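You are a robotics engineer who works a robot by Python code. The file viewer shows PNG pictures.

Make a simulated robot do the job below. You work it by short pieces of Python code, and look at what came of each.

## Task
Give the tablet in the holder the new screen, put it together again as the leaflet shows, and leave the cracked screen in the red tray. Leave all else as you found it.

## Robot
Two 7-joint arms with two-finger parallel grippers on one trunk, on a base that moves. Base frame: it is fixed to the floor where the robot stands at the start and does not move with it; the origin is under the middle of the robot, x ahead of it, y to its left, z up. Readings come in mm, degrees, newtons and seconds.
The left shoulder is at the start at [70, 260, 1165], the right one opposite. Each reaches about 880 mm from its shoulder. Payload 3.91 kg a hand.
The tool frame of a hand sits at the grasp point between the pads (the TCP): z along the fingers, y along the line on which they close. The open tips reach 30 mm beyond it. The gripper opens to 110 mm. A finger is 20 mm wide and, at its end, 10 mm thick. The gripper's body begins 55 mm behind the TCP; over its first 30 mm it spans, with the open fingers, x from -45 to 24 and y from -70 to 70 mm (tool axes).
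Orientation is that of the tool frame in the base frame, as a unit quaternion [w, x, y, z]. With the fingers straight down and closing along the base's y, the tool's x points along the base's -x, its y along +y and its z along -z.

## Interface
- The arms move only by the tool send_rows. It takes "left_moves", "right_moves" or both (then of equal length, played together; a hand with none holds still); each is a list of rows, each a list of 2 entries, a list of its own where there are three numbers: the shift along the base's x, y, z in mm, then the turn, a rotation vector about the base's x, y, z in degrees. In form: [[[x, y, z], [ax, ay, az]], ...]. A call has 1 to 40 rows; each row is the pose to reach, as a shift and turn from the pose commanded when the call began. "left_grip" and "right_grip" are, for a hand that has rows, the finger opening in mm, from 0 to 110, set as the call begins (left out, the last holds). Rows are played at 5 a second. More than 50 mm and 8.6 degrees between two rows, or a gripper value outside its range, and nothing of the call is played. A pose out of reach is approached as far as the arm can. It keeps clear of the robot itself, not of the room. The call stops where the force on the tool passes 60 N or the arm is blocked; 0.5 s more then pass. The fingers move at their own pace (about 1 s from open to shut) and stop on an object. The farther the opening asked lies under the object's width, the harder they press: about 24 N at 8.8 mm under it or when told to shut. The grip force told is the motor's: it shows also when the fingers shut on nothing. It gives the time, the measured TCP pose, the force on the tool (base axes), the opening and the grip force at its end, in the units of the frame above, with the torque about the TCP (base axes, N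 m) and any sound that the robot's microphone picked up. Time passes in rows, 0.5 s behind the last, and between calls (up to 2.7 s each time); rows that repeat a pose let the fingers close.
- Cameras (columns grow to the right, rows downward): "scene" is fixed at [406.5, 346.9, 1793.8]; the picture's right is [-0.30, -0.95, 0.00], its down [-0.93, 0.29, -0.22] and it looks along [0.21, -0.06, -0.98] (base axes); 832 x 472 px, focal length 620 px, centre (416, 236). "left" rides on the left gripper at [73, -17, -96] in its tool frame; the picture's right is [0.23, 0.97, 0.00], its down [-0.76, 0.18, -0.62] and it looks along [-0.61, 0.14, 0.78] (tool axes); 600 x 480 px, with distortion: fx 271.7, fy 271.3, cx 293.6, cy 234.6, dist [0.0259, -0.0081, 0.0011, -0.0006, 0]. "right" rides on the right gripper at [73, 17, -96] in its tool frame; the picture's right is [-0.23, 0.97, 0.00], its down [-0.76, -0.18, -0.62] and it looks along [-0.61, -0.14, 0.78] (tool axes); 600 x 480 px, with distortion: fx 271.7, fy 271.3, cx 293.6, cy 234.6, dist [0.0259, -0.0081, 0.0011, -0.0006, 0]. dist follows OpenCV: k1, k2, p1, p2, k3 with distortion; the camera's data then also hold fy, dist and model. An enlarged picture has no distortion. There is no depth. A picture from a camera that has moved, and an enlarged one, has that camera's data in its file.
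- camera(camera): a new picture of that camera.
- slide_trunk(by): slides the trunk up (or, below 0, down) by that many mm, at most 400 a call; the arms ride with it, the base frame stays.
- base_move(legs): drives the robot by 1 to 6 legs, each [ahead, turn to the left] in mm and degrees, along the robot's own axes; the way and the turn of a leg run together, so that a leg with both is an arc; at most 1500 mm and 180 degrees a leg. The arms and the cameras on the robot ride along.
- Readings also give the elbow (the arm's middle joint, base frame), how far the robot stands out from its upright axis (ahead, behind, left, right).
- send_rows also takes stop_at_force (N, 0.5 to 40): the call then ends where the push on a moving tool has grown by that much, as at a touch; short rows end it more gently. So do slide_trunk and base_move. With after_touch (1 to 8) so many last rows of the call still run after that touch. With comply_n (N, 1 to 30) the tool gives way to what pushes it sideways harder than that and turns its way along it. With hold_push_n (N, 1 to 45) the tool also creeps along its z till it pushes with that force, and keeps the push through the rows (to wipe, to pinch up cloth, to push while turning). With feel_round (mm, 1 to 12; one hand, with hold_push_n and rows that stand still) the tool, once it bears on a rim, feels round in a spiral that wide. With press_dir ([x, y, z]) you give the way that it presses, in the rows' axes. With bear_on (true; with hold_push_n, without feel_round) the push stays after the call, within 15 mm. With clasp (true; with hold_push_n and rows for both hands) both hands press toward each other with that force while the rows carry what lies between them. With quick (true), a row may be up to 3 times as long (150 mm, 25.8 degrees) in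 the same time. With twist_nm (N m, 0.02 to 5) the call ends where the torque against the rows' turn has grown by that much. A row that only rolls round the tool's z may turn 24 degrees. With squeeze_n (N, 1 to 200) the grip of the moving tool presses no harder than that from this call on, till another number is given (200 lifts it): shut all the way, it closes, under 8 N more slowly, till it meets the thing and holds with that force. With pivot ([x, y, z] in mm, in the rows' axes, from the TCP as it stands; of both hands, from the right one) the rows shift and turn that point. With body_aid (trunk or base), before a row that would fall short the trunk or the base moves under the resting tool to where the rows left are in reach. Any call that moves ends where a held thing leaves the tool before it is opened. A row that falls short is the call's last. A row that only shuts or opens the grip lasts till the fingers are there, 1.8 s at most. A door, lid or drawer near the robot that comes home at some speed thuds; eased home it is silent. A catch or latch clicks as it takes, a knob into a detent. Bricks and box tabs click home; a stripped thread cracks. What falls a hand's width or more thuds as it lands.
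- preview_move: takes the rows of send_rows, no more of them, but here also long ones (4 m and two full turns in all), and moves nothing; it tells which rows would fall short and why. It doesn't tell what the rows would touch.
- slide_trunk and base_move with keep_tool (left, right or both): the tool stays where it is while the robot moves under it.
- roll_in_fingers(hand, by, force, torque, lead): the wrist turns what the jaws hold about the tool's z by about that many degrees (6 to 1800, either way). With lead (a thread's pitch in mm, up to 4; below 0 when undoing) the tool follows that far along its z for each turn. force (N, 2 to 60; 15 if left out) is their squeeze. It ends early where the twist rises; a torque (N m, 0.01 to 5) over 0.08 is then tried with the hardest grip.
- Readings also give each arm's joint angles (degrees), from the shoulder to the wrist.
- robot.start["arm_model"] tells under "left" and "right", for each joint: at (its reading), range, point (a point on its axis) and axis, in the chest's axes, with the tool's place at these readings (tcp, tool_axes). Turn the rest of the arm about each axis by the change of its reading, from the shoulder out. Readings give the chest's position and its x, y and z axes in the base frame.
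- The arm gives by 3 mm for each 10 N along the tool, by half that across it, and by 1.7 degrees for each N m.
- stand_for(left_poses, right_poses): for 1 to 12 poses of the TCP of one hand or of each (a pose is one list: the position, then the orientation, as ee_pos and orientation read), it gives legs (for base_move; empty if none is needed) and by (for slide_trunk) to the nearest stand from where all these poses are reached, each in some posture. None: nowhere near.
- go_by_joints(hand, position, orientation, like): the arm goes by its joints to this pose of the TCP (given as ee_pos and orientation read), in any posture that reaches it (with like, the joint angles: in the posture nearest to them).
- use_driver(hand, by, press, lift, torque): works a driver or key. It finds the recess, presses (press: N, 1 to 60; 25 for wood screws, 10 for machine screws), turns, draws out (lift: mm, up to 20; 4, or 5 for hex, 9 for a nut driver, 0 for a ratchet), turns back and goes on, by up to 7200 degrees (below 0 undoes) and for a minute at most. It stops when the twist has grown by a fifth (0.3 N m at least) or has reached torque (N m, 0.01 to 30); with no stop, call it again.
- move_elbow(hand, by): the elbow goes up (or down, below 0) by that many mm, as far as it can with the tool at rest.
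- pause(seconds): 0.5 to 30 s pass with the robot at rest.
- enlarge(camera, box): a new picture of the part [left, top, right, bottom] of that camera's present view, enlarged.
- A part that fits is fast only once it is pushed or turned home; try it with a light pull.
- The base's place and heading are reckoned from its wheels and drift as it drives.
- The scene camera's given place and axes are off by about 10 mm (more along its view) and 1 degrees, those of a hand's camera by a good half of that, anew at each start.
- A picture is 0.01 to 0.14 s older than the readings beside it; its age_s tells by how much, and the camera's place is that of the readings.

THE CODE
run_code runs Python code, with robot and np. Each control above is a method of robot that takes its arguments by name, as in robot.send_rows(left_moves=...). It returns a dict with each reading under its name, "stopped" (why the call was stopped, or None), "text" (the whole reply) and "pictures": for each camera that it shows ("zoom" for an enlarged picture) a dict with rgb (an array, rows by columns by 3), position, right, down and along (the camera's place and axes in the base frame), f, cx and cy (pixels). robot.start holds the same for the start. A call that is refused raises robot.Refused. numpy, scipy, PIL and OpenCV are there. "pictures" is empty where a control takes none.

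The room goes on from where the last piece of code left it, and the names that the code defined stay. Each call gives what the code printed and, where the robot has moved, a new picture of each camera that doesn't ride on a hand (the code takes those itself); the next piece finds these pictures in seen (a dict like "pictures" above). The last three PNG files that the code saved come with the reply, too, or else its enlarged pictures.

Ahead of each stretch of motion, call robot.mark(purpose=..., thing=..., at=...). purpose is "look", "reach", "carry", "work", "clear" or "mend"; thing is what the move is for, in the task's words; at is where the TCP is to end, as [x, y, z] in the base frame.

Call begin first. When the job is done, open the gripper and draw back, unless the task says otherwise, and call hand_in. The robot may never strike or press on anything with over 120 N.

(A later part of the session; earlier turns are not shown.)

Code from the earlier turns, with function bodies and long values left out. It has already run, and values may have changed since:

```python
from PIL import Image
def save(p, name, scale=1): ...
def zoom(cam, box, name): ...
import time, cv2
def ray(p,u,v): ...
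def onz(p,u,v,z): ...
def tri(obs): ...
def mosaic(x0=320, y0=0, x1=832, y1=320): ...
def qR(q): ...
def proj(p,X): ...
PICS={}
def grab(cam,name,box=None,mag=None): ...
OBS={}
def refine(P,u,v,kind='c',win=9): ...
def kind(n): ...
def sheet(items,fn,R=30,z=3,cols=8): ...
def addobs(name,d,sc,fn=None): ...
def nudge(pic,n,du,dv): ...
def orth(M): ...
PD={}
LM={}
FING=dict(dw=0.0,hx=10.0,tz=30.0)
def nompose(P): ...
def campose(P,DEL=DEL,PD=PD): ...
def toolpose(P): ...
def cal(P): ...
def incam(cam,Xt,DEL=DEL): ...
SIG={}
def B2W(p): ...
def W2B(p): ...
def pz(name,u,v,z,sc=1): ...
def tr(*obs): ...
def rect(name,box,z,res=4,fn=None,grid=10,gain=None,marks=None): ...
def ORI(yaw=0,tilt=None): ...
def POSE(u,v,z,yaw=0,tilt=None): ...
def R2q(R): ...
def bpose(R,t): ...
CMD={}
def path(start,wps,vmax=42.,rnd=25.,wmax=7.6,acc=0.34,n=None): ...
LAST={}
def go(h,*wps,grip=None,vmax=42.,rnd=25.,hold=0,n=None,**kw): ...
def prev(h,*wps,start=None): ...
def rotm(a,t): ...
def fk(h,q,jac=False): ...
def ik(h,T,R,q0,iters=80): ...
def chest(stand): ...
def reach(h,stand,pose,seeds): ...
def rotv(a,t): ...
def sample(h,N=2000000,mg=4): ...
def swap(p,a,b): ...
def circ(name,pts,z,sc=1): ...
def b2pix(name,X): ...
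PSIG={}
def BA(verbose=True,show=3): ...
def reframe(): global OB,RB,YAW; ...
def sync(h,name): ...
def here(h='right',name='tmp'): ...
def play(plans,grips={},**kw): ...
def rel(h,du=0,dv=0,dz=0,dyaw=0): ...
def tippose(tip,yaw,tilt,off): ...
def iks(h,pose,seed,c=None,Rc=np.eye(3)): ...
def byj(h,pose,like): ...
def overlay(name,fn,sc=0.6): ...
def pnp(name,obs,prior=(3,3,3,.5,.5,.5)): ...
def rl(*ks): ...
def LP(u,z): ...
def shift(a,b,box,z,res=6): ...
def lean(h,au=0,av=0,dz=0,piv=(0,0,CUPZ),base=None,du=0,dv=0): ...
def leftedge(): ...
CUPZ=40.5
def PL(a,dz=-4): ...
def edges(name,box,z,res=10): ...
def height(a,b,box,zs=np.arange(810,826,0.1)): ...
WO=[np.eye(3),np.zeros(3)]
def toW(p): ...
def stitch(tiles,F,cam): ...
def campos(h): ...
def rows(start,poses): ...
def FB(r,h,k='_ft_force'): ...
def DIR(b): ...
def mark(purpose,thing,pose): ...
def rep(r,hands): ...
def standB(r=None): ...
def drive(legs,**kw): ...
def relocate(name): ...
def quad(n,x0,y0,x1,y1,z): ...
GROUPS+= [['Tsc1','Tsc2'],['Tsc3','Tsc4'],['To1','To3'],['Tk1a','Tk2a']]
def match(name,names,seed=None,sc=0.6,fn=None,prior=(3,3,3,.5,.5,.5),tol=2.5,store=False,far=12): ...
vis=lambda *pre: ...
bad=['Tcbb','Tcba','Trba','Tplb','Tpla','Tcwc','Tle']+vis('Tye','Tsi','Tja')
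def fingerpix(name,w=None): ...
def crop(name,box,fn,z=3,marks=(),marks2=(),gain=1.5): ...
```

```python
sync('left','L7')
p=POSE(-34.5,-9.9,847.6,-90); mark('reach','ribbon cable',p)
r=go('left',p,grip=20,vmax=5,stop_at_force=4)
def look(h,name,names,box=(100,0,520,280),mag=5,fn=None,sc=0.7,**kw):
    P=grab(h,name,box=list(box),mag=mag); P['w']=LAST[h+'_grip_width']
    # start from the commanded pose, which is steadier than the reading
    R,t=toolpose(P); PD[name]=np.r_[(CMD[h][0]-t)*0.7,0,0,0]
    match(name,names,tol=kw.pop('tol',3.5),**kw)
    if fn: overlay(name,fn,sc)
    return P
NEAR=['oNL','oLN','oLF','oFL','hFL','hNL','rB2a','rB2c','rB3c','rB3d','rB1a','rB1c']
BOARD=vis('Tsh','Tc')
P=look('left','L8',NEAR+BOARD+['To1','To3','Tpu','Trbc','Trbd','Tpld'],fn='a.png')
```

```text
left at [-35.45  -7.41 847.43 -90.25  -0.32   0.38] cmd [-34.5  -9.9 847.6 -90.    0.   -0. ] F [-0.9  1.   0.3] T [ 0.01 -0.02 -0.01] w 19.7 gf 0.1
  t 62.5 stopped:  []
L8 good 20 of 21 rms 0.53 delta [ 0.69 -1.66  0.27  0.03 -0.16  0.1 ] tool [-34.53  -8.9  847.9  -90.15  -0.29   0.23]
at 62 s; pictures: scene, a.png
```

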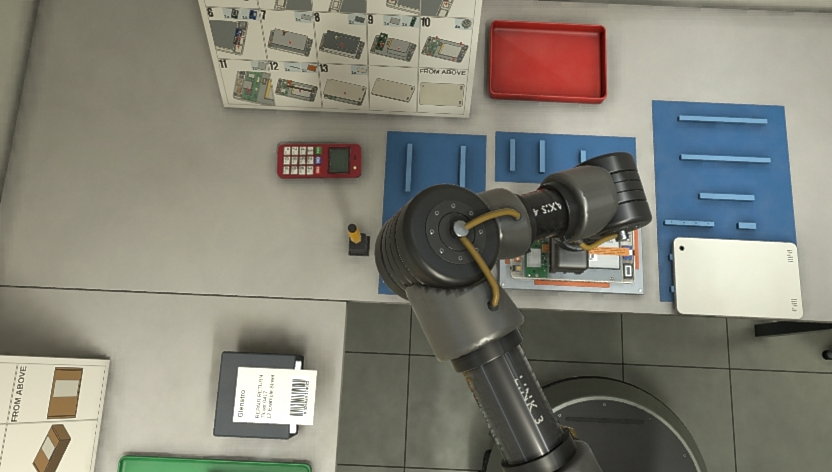

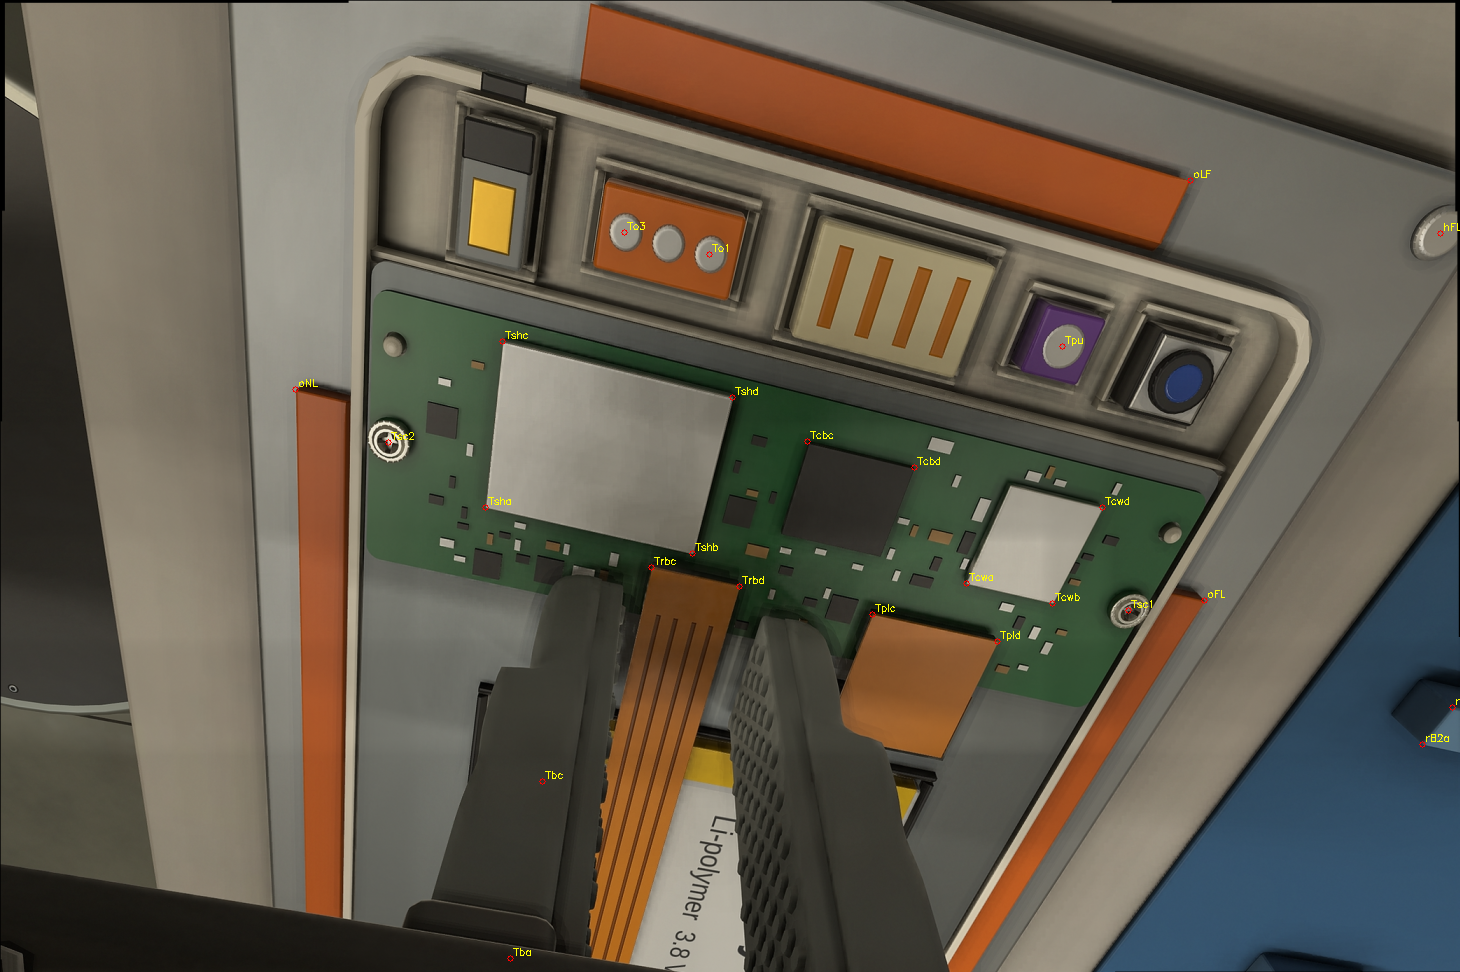

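```python
sync('left','L8')
p=POSE(-34.5,-9.9,847.5,-90)
r=go('left',p,grip=0,hold=5,squeeze_n=18)
P=look('left','L9',NEAR+BOARD+['To1','To3','Tpu','Tpld'],mag=4)
mark('work','ribbon cable',rel('left',dz=10))
r=go('left',rel('left',dz=3.5),vmax=2,hold=1)
P=look('left','L10',NEAR,fn='a.png',sc=0.8,mag=4)
```

```text
left at [-34.34 -10.8  846.83 -89.7    0.28   0.36] cmd [-34.5  -9.9 847.5 -90.    0.   -0. ] F [-1.1 -1.   0.4] T [ 0.02 -0.   -0.04] w 12.5 gf 17.1
  t 63.7 stopped:  []
L9 good 19 of 19 rms 0.53 delta [ 0.27  0.85  0.9  -0.03  0.12  0.  ] tool [-34.27 -10.   847.57 -89.7    0.25   0.48]
left at [-35.92  -9.14 848.76 -89.79   0.18   0.47] cmd [-34.5  -9.9 851.  -90.    0.   -0. ] F [ 0.3 -0.6 -2.4] T [-0.01  0.03 -0.03] w 12.6 gf 17.1
  t 64.8 stopped:  []
L10 good 6 of 6 rms 0.61 delta [ 0.12 -0.26  0.45 -0.15 -0.51  0.03] tool [-34.94  -9.63 849.8  -89.77   0.02  -0.04]
at 65 s; pictures: scene, a.png
```

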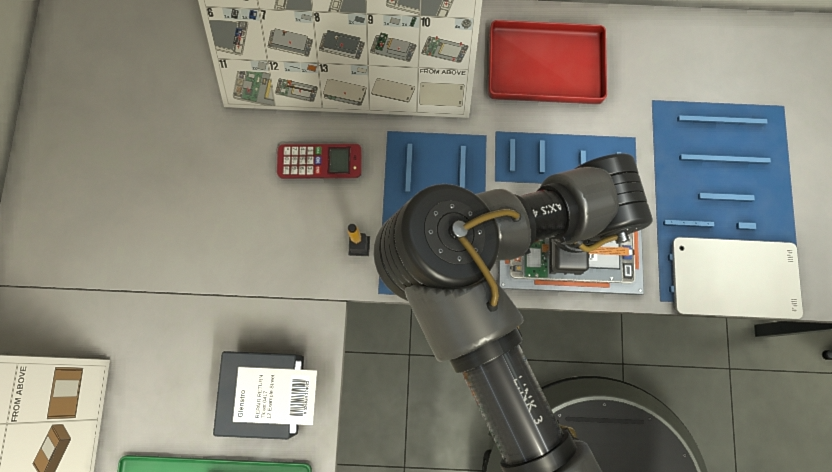

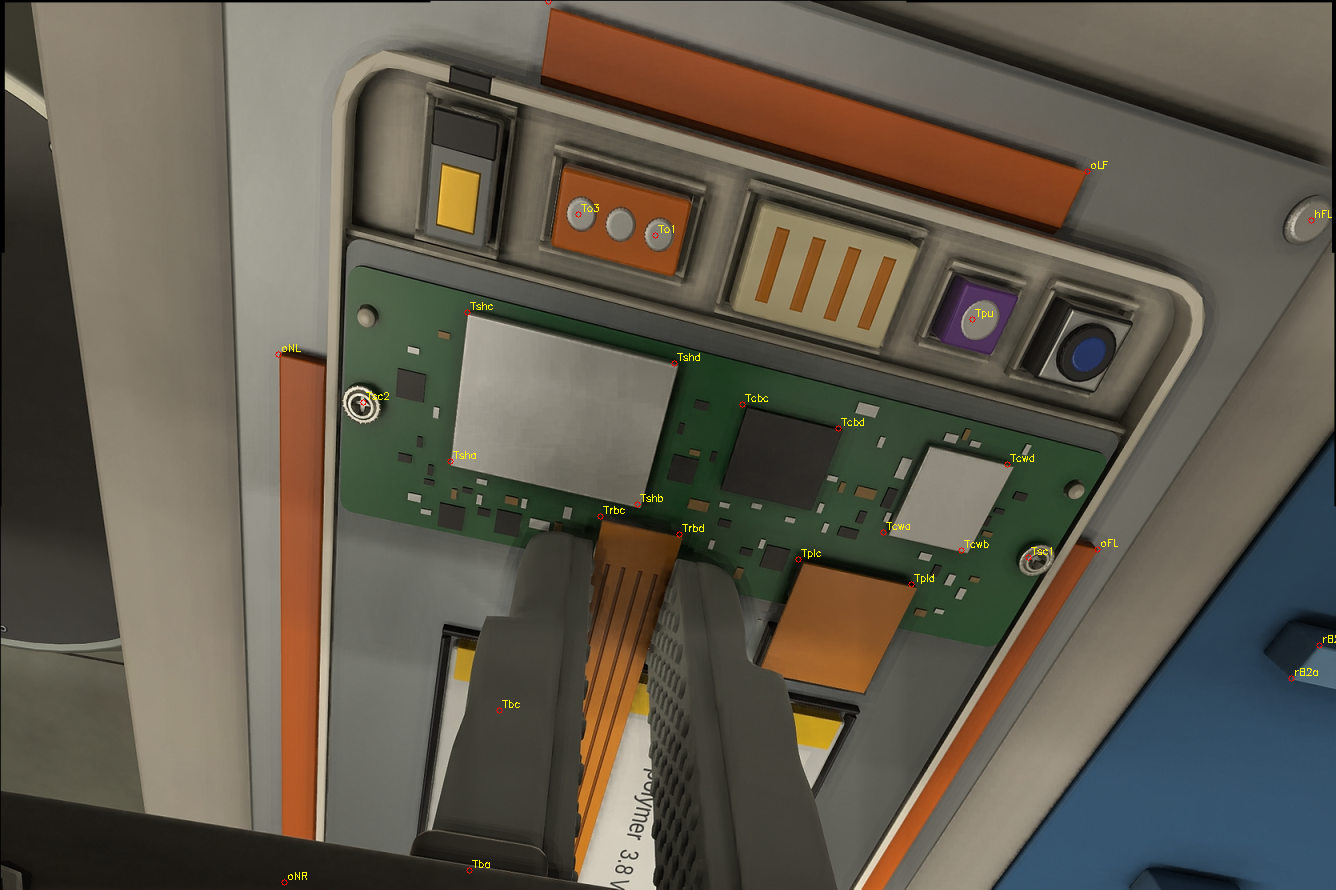

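```python
def RIM(u,v,z,t=35,yaw=-90): return tippose([u,v,z],yaw,(0,t),[-15,0,CUPZ])
for u,t in((58,35),(50,40),(65,30)):
    print(u,t,bpose(RIM(u,17,819,t)[1],RIM(u,17,819,t)[0])); prev('right',POSE(400,-20,950,-90,(0,15)),RIM(u+60,17,870,t),RIM(u,17,835,t),RIM(u,17,815,t))
print(LAST['left_elbow'],LAST['left_joint angles'],LAST['chest position'],LAST['right_joint angles'])
def armpts(h,q=None):
    q=LAST[h+'_joint angles'] if q is None else q
    T,R,J,pt=fk(h,q,True); A=np.array(LAST['chest axes']).T; c=np.array(LAST['chest position'])
    return np.array([W2B(WO[0]@(A@p+c)+WO[1]) for p in pt+[T]])
print(armpts('left').round())
```

```text
58 35 [ 68.94  17.   860.78 -90.    -0.    35.  ]
every row is in reach
50 40 [ 64.54  17.   859.67 -90.     0.    40.  ]
every row is in reach
65 30 [ 72.26  17.   861.57 -90.     0.    30.  ]
every row is in reach
[518.0, 295.2, 1208.6] [99.3, 34.5, -116.0, 112.1, -68.3, -0.8, 76.0] [1.1, 0.8, 1166.1] [126.8, 62.7, -124.9, 131.1, -78.3, 10.9, -110.9]
[[  28. -417. 1166.]
 [ -44. -417. 1166.]
 [-108. -324. 1181.]
 [-235.  -91. 1206.]
 [ -34.   -9. 1119.]
 [ -34.  -10. 1041.]
 [ -34.   -9.  986.]
 [ -35.   -9.  851.]]
at 65 s; pictures: scene
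```

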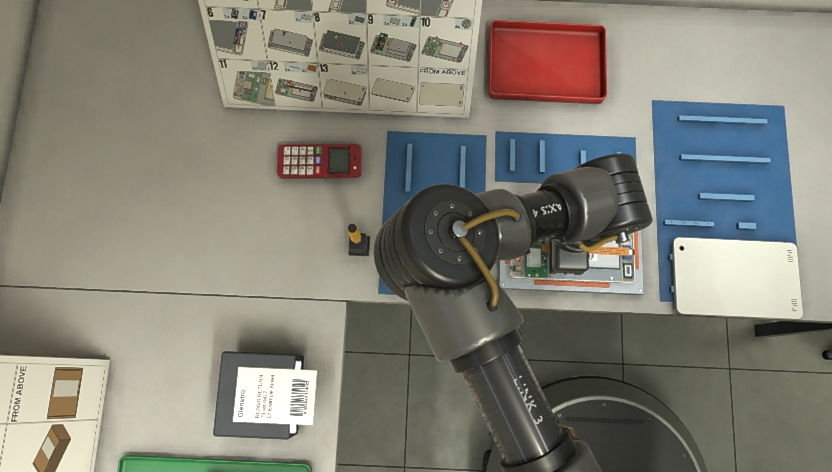

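```python
mark('reach','tablet, to hold it down',RIM(55,17,819,38))
pr=path(CMD['right'],[POSE(400,-20,950,-90,(0,15)),RIM(110,17,870,38),RIM(55,17,845,38),RIM(55,17,826,38)],42,30); pl=path(CMD['left'],[POSE(-34.5,-9.9,847.6,-90)],1.5)
r=play({'left':pl,'right':pr})
P=look('right','R6',vis('Tk','Tb','Trb','o','h','B_','rB3','rB4','Tsc'),box=(0,0,600,280),mag=4,fn='a.png',sc=0.6,prior=(5,5,3,.5,.5,.5),far=20)
R,t=toolpose(P); print('rim',W2B(t+R@[-15,0,CUPZ]))
```

```text
left at [-34.98  -9.43 847.58 -89.8    0.2    0.3 ] cmd [-34.5  -9.9 847.6 -90.    0.    0. ] F [ 0.5 -1.   0.5] T [-0.03  0.01 -0.03] w 12.5 gf 16.9
right at [ 67.74  16.96 868.61 -90.19   0.12  37.92] cmd [ 68.11  17.   867.15 -90.     0.    38.  ] F [0.9 0.3 0.7] T [ 0.    0.   -0.03] w 16.4 gf 23.7
  t 68.7 stopped:  []
R6 good 18 of 26 rms 0.87 delta [ 0.26 -1.41 -1.26  0.16  0.07  0.16] tool [ 67.89  15.89 867.31 -89.98   0.15  37.99]
rim [ 54.78  16.   826.16]
at 69 s; pictures: scene, a.png
```

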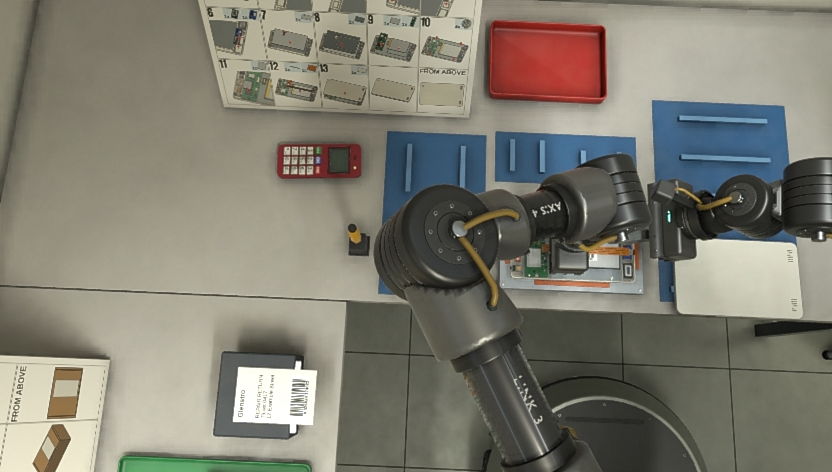

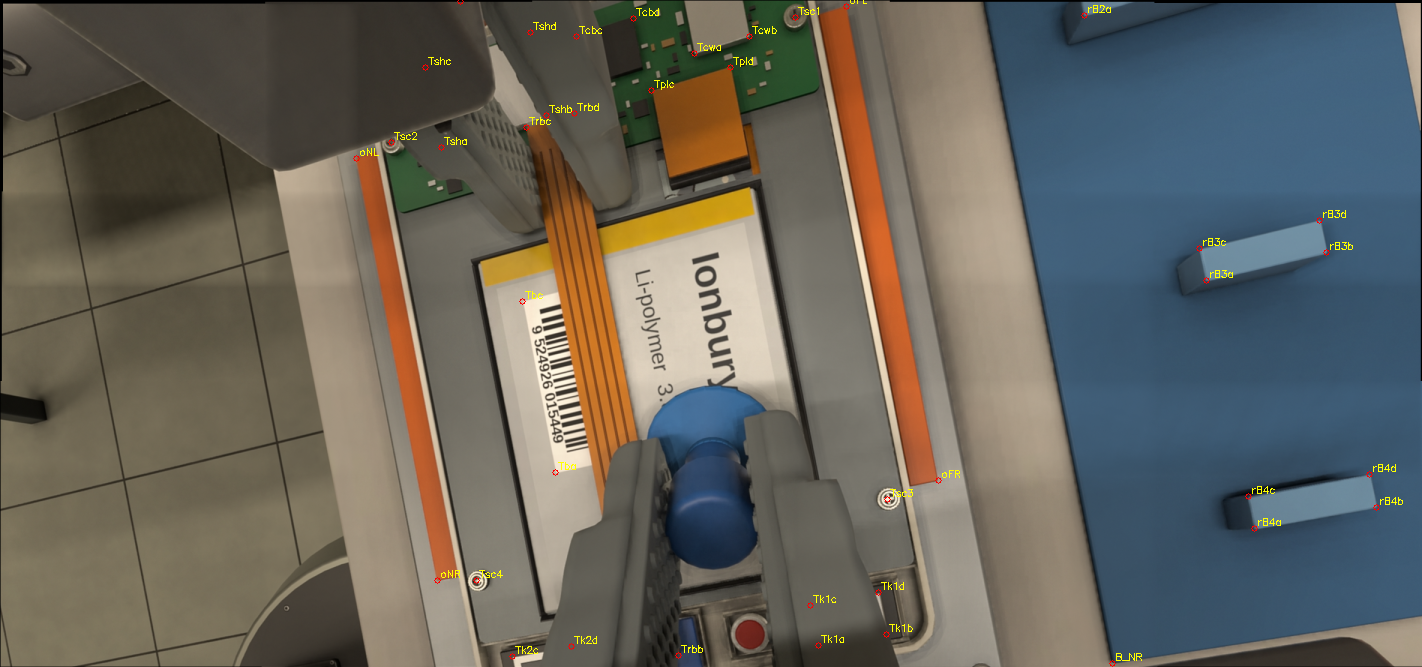

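```python
sync('right','R6')
mark('work','tablet, to hold it down',RIM(55,19,819,38))
r=go('right',RIM(55,19,820.5,38),vmax=6)
r=go('right',CMD['right'],hold=5,hold_push_n=15,press_dir=[0,0,-1],bear_on=True)
print('   left F',FB(r,'left').round(1))
mark('work','ribbon cable',rel('left',dz=8))
for k in range(3):
    r=go('left',rel('left',dz=2.5),vmax=2.5)
    print('   right F',FB(r,'right').round(1))
    if 'heard' in r['text'] or FB(r,'left')[2]<-7.5: break
z=zoom('right',[170,0,370,160],'a.png')
z=zoom('left',[180,100,420,290],'b.png')
```

```text
right at [ 66.65  19.74 863.5  -90.1    0.08  37.85] cmd [ 68.11  19.   861.65 -90.    -0.    38.  ] F [-0.3  0.1  0.3] T [ 0.02 -0.03  0.01] w 16.4 gf 24.1
  t 69.6 stopped:  []
right at [ 67.04  19.66 859.95 -89.96   0.28  38.53] cmd [ 67.04  19.66 859.95 -90.    -0.    38.  ] F [-0.1 -1.1 14.2] T [-0.07  0.14  0.05] w 16.4 gf 24.4
  t 71.0 stopped:  []
   left F [-1.   2.7  0.1]
left at [-34.67  -9.62 850.22 -89.66   0.29   0.45] cmd [-34.5  -9.9 850.1 -90.    0.    0. ] F [ 0.1 -0.3 -0.4] T [-0.01  0.01  0.01] w 12.5 gf 16.8
  t 72.7 stopped:  ['heard: pop']
   right F [ 0.4 -0.7 14.4]
at 73 s; pictures: scene, a.png, b.png
```

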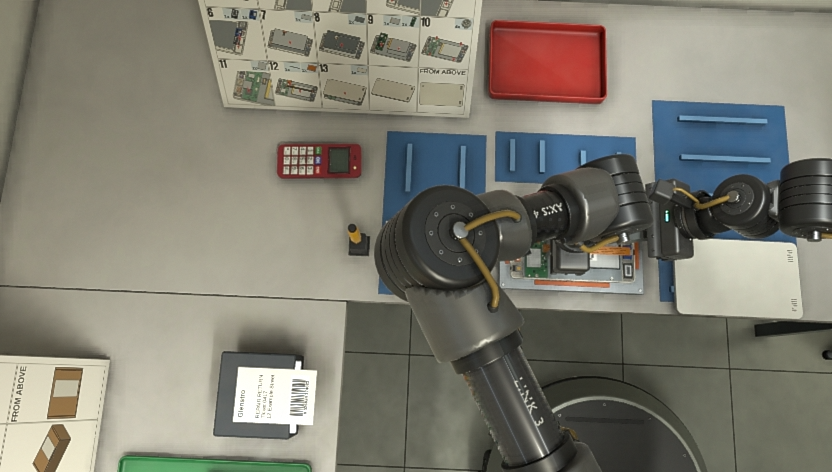

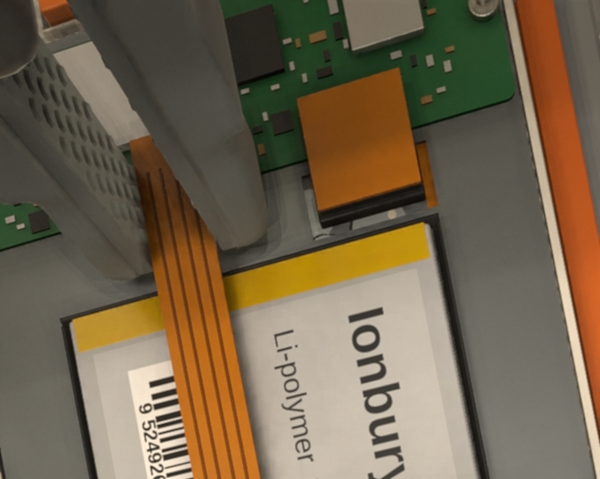

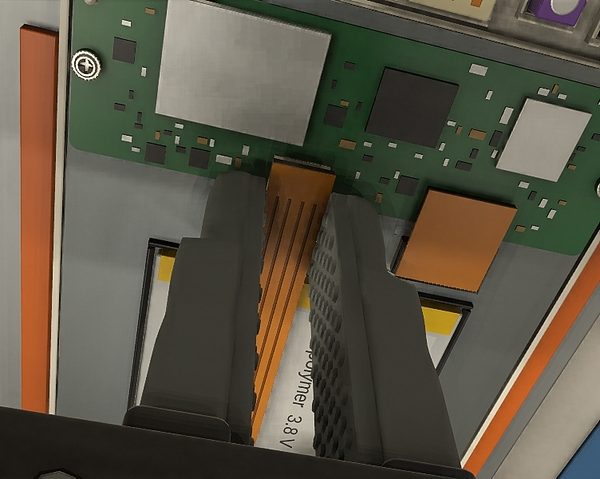

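```python
mark('carry','ribbon cable',POSE(-293,120,840,-90))
r=go('left',rel('left',dz=8),vmax=4,stop_at_force=5)
P=look('left','L11',NEAR+BOARD+['To1','To3','Tpu','Tpld','Tplc'],mag=5,fn='a.png')
Q=look('right','R7',vis('Tk','Tb','o','h','B_','rB3','rB4','Tsc','Tpl','Tcw'),box=(0,0,600,300),mag=4,fn='b.png',sc=0.6)
z=zoom('scene',[560,215,660,285],'c.png')
```

```text
left at [-34.41 -10.64 857.14 -89.84   0.35   0.45] cmd [-34.5  -9.9 858.1 -90.    0.    0. ] F [ 0.4 -1.4  0.4] T [ 0.03 -0.01  0.01] w 12.5 gf 16.5
  t 74.0 stopped:  []
L11 good 21 of 22 rms 0.86 delta [ 0.13  0.22  1.06 -0.07 -0.19  0.19] tool [-34.03 -10.28 858.41 -89.65   0.29   0.26]
R7 good 21 of 26 rms 1.21 delta [-0.26 -1.5  -0.96  0.19 -0.05  0.14] tool [ 67.39  18.67 858.92 -89.85   0.13  38.75]
at 74 s; pictures: scene, a.png, b.png, c.png
```

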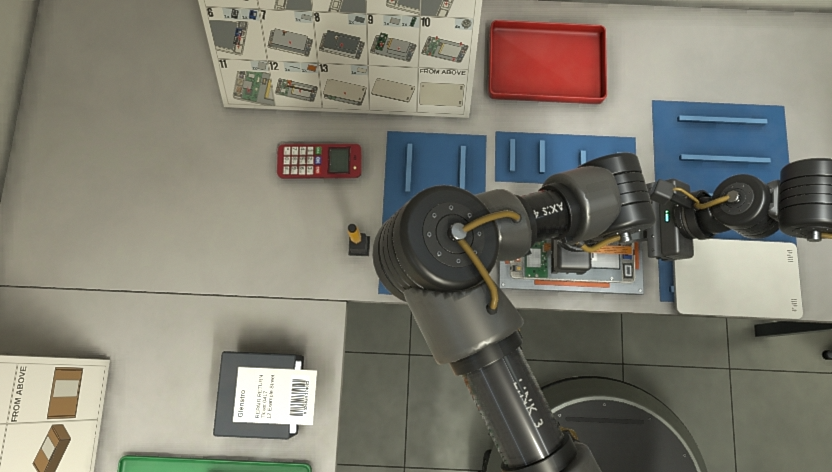

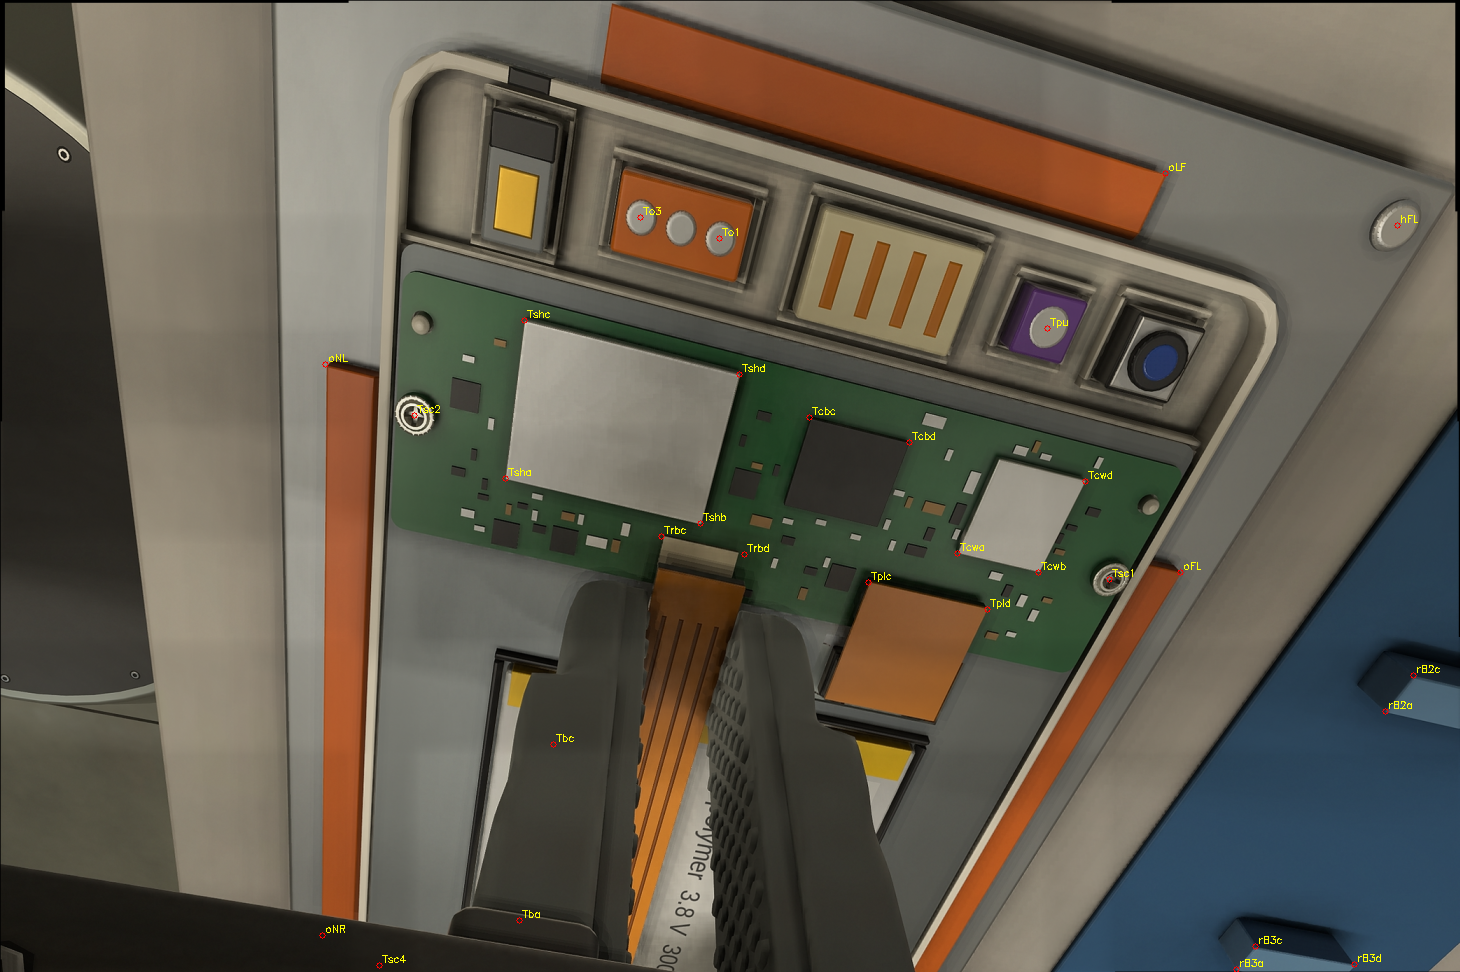

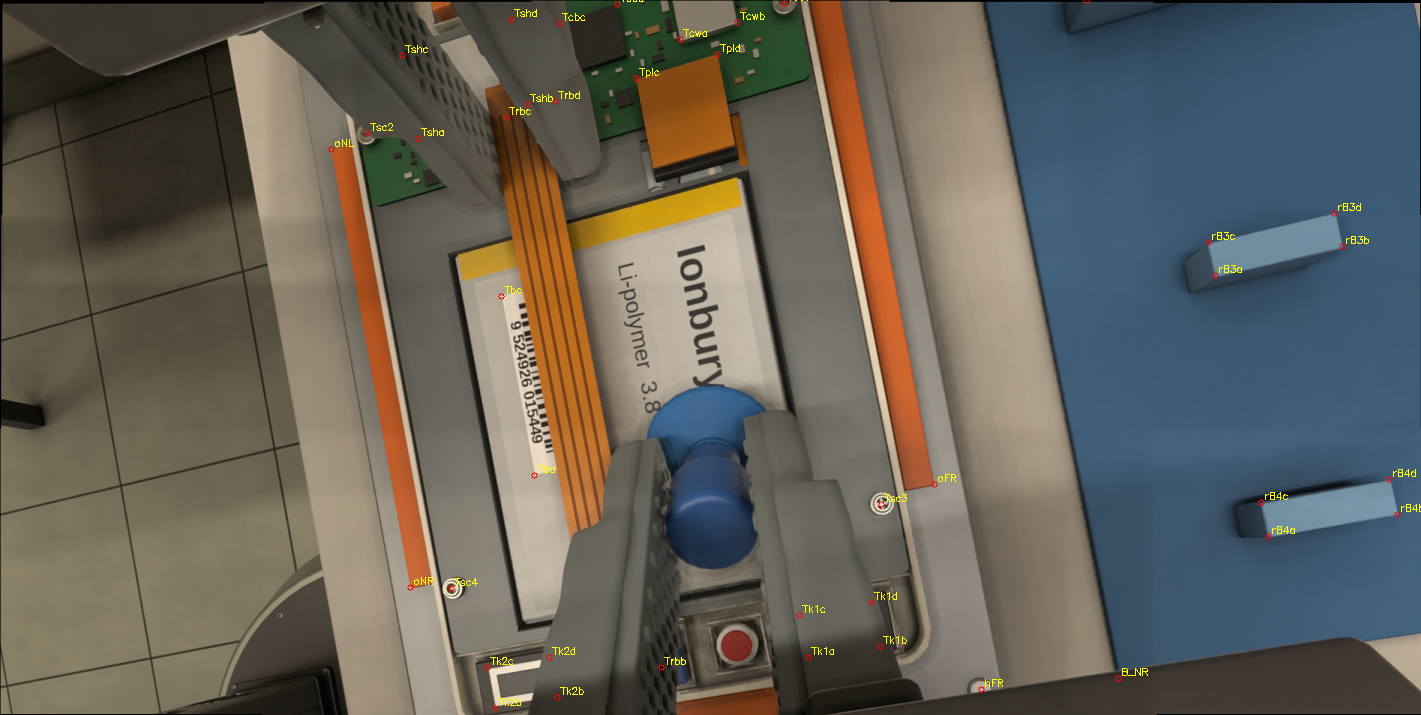

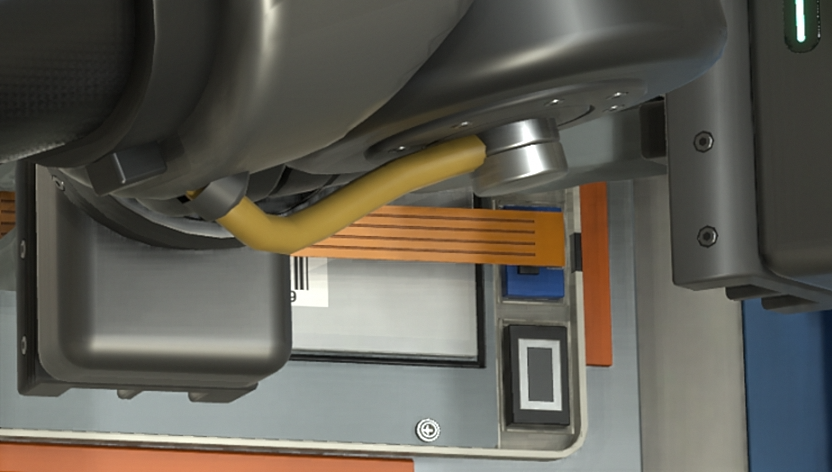

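```python
sync('left','L11')
print([W2B(LM[n]).round(1) for n in('rA1a','rA1d','rA2a','rA2d')])
p=POSE(-290,112,846,-90)
prev('left',POSE(-110,-16,866,-90),POSE(-275,100,872,-90),p,POSE(-290,112,838,-90))
r=go('left',POSE(-50,-14,861,-90),POSE(-115,-14,868,-90),POSE(-283,106,872,-90),p,vmax=34,rnd=20)
P=look('left','L12',vis('rA','A_F','N_F','B_','rB1','rB2','l_'),box=(0,0,600,300),mag=4,fn='a.png',sc=0.6)
```

```text
[array([-266.1,   78.1,  810.1]), array([-273.9,  161.8,  810.1]), array([-176.1,   78.1,  810.1]), array([-183.9,  161.8,  810.1])]
every row is in reach
left at [-291.48  112.68  844.96  -90.18    0.5    -0.09] cmd [-290.  112.  846.  -90.    0.    0.] F [-0.8  0.5 -0.5] T [ 0.02 -0.02  0.02] w 12.5 gf 16.9
  t 76.9 stopped:  []
L12 good 7 of 8 rms 0.83 delta [ 0.46 -2.26  1.03 -0.14  0.15  0.12] tool [-291.31  110.34  845.76  -90.06    0.36    0.06]
at 77 s; pictures: scene, a.png
```

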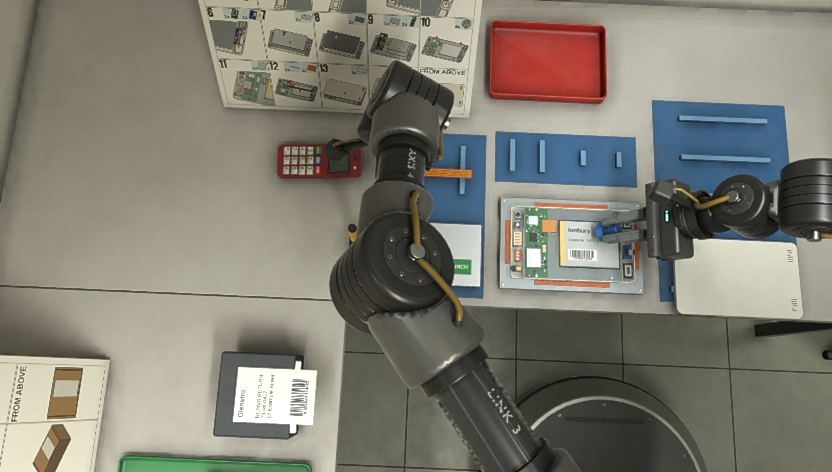

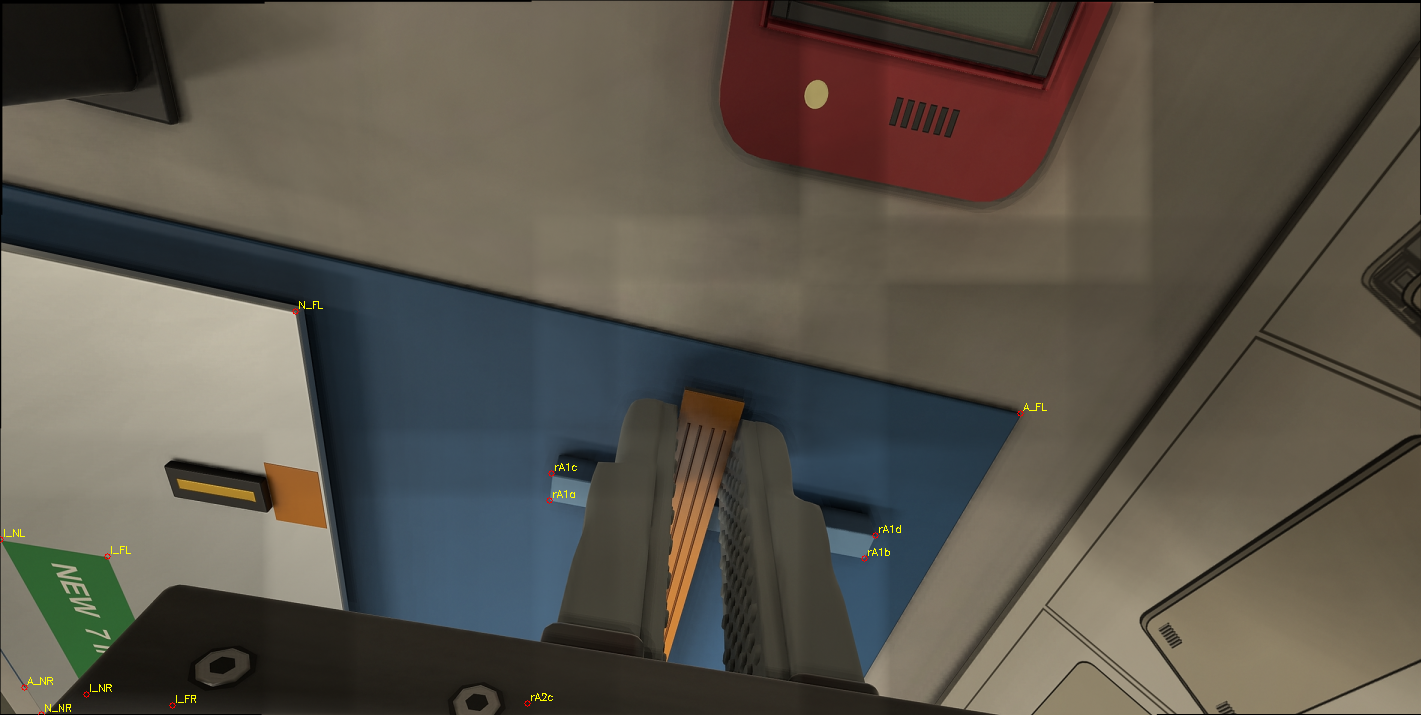

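```python
sync('left','L12')
r=go('left',POSE(-289.5,110.3,838.4,-90),vmax=4,stop_at_force=2.5)
mark('clear','ribbon cable',POSE(-289.5,110.3,860,-90))
r=go('left',CMD['left'],grip=22,hold=1)
P=look('left','L13',vis('rA1','A_FL','N_FL','l_FL','l_NL'),box=(0,100,480,300),mag=4,fn='a.png',sc=0.6)
z=zoom('scene',[400,140,500,197],'b.png')
```

```text
left at [-289.78  111.5   838.18  -90.21    0.1    -0.12] cmd [-289.5  110.3  838.4  -90.    -0.     0. ] F [0.3 0.5 0.3] T [ 0.03  0.   -0.02] w 12.5 gf 16.6
  t 78.1 stopped:  []
left at [-288.83  112.45  836.67  -90.21   -0.16   -0.09] cmd [-289.5  110.3  838.4  -90.    -0.     0. ] F [-0.6  0.8 -0.6] T [0.01 0.   0.03] w 22.2 gf 0.1
  t 78.8 stopped:  []
L13 good 6 of 7 rms 0.59 delta [-0.46 -2.1   1.99  0.13 -0.12  0.17] tool [-289.13  110.8   838.85  -90.04   -0.03   -0.21]
at 79 s; pictures: scene, a.png, b.png
```

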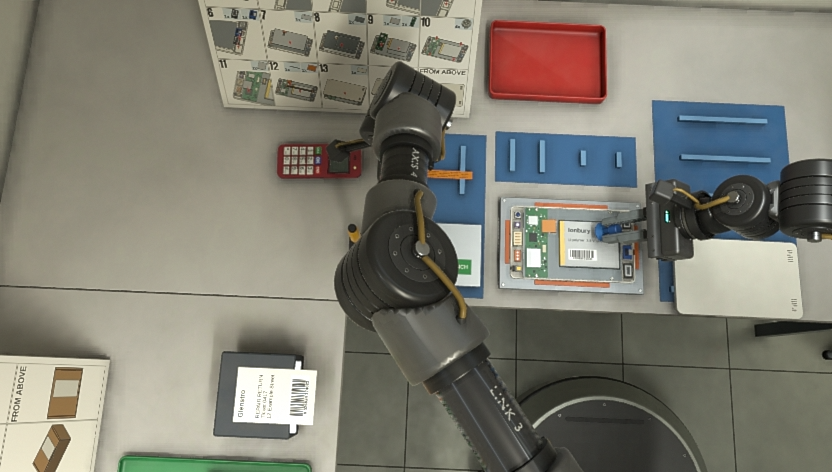

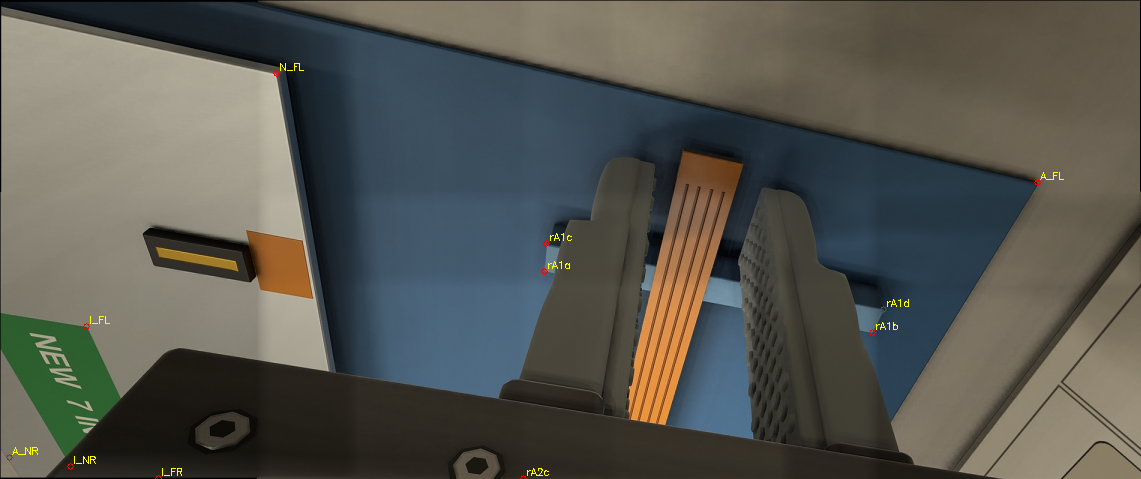

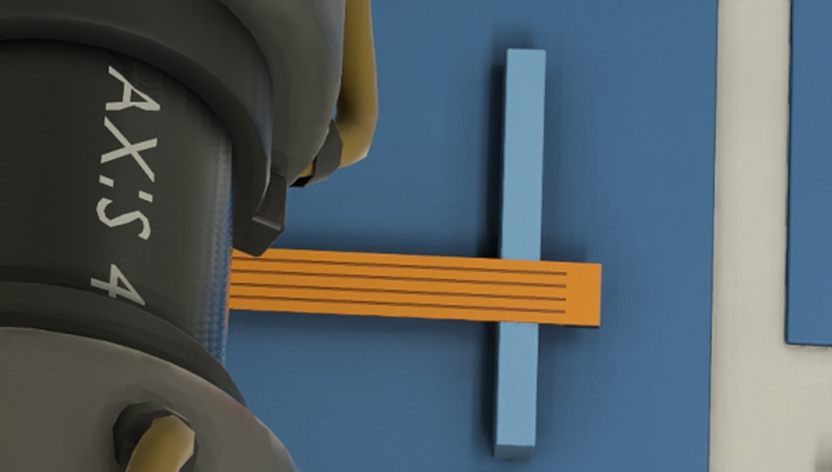

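```python
grab('scene','S7',box=[490,190,650,305]); rect('S7',(-115,-75,115,75),817.5,6.5,'b.png')
sync('left','L13')
p=POSE(-38.1,27.05,853,-90); mark('reach','orange plug',p)
r=go('left',POSE(-289,110,872,-90),POSE(-45,29,880,-90),p,grip=27,vmax=36,rnd=20)
NEAR=['oNL','oLN','oLF','oFL','hFL','hNL','rB2a','rB2c','rB3c','rB3d','rB3a','rB3b','rB1a','rB1c','rB1b','rB1d','rB2b','rB2d','B_NL']
P=look('left','L14',NEAR+BOARD+['To1','To3','Tpu','Tpld','Tplc'],box=(40,0,520,280),mag=5,fn='a.png',sc=0.6)
```

```text
left at [-37.54  28.9  851.66 -90.16  -0.13   0.  ] cmd [-38.1   27.05 853.   -90.     0.     0.  ] F [ 0.4 -0.2 -0.4] T [0.04 0.01 0.  ] w 27.4 gf 0.0
  t 81.4 stopped:  []
L14 good 10 of 21 rms 1.31 delta [-1.01  2.54  2.85 -1.27 -0.2  -0.45] tool [-38.09  28.74 854.44 -90.61  -1.41  -0.19]
at 81 s; pictures: scene, b.png, a.png
```

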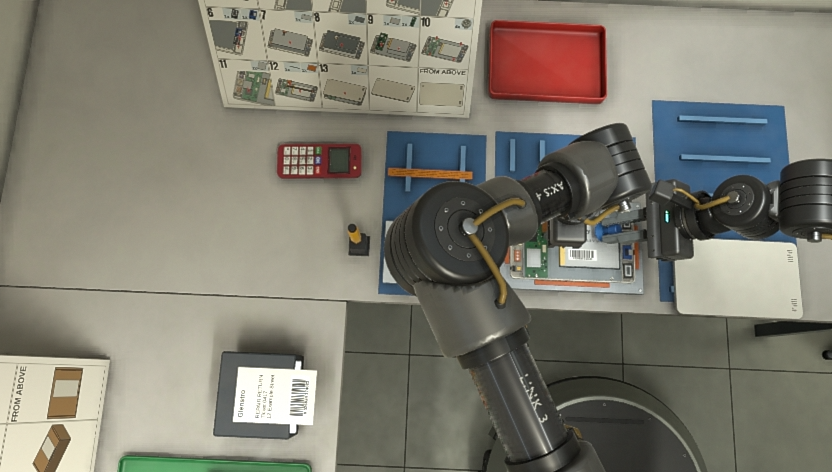

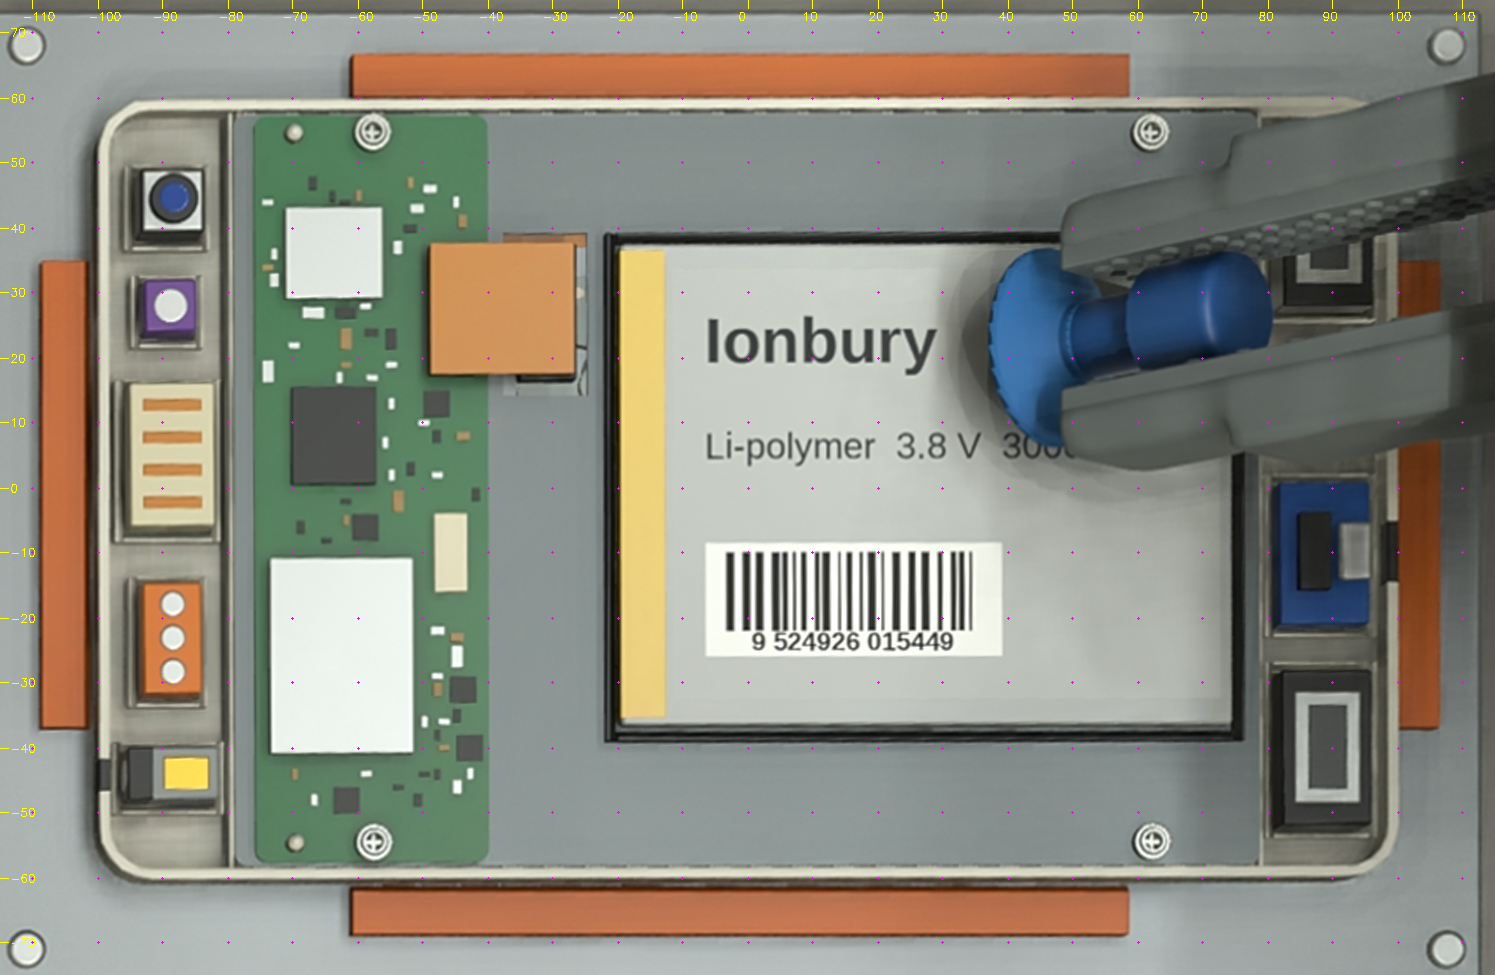

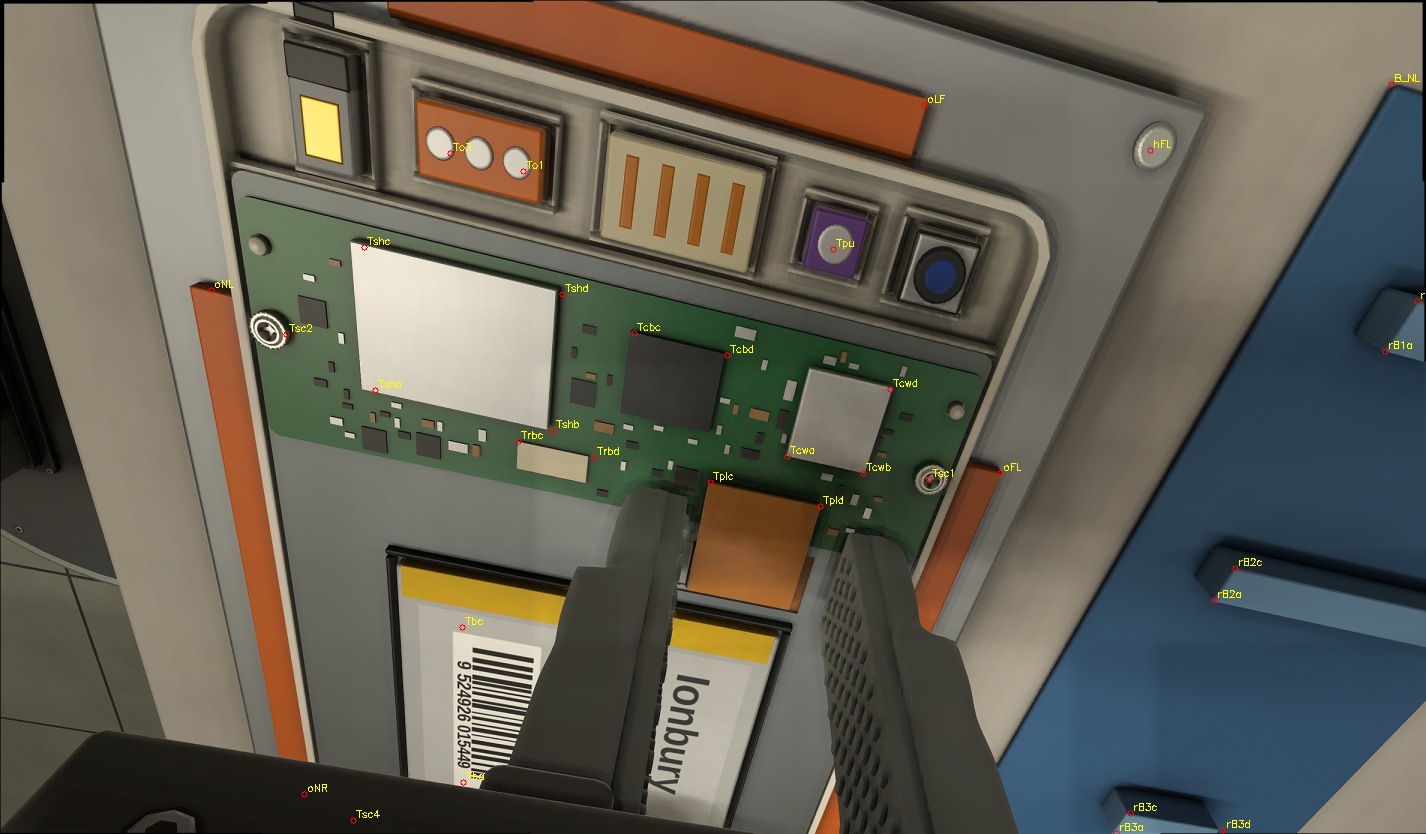

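```python
def coarse(name,names,rng=3.5):
    P=PICS[name]; H,W=P['rgb'].shape[:2]; sc=0.5
    im=cv2.resize(P['rgb'],None,fx=sc,fy=sc,interpolation=cv2.INTER_AREA).astype(np.float32); im=np.log(im+20)
    resp=sum(cv2.cornerMinEigenVal(cv2.GaussianBlur(im[...,k],(0,0),0.8),5,3) for k in range(3)); resp=np.sqrt(np.maximum(resp,0))
    resp=np.minimum(resp,np.percentile(resp,99.5)); resp=cv2.GaussianBlur(resp,(0,0),1.5)
    X=np.array([LM[n] for n in names if kind(n)[0]=='c']); R,t=campose(P); best=(-1,None)
    g=np.arange(-rng,rng+.01,0.4); O=np.stack(np.meshgrid(g,g,np.arange(-3,3.01,0.6)),-1).reshape(-1,3)
    c=(X[None]-t-O[:,None])@R; uv=((c[...,:2]/c[...,2:]*P['f']+[P['cx'],P['cy']]+.5)*sc-.5).round().astype(int)
    ok=(uv[...,0]>3)&(uv[...,0]<W*sc-4)&(uv[...,1]>3)&(uv[...,1]<H*sc-4)&(c[...,2]>10); ok&=ok.all(0)[None]
    s=(resp[uv[...,1].clip(0,resp.shape[0]-1),uv[...,0].clip(0,resp.shape[1]-1)]*ok).sum(1)*(1-0.004*(O**2).sum(1))
    e=PD.get(name,np.zeros(6)).copy(); e[:3]+=O[s.argmax()]; PD[name]=e
def loc(name,names,fn=None,sc=0.6,rng=3.5,**kw):
    coarse(name,names,rng); kw.setdefault('prior',(3,3,3,.25,.25,.25)); match(name,names,tol=kw.pop('tol',3.5),**kw)
    if fn: overlay(name,fn,sc)
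def look(h,name,names,box=(100,0,520,280),mag=5,fn=None,sc=0.7,**kw):
    P=grab(h,name,box=list(box),mag=mag); P['w']=LAST[h+'_grip_width']; PD.pop(name,None)
    loc(name,names,fn,sc,**kw); return P
PD.pop('L14'); loc('L14',NEAR+BOARD+['To1','To3','Tpu','Tpld','Tplc'],'a.png')
```

```text
L14 good 22 of 24 rms 0.94 delta [ 0.32 -0.16 -0.01 -0.07 -0.11  0.01] tool [-37.04  28.64 851.77 -90.15  -0.2   -0.11]
at 81 s; pictures: a.png
```

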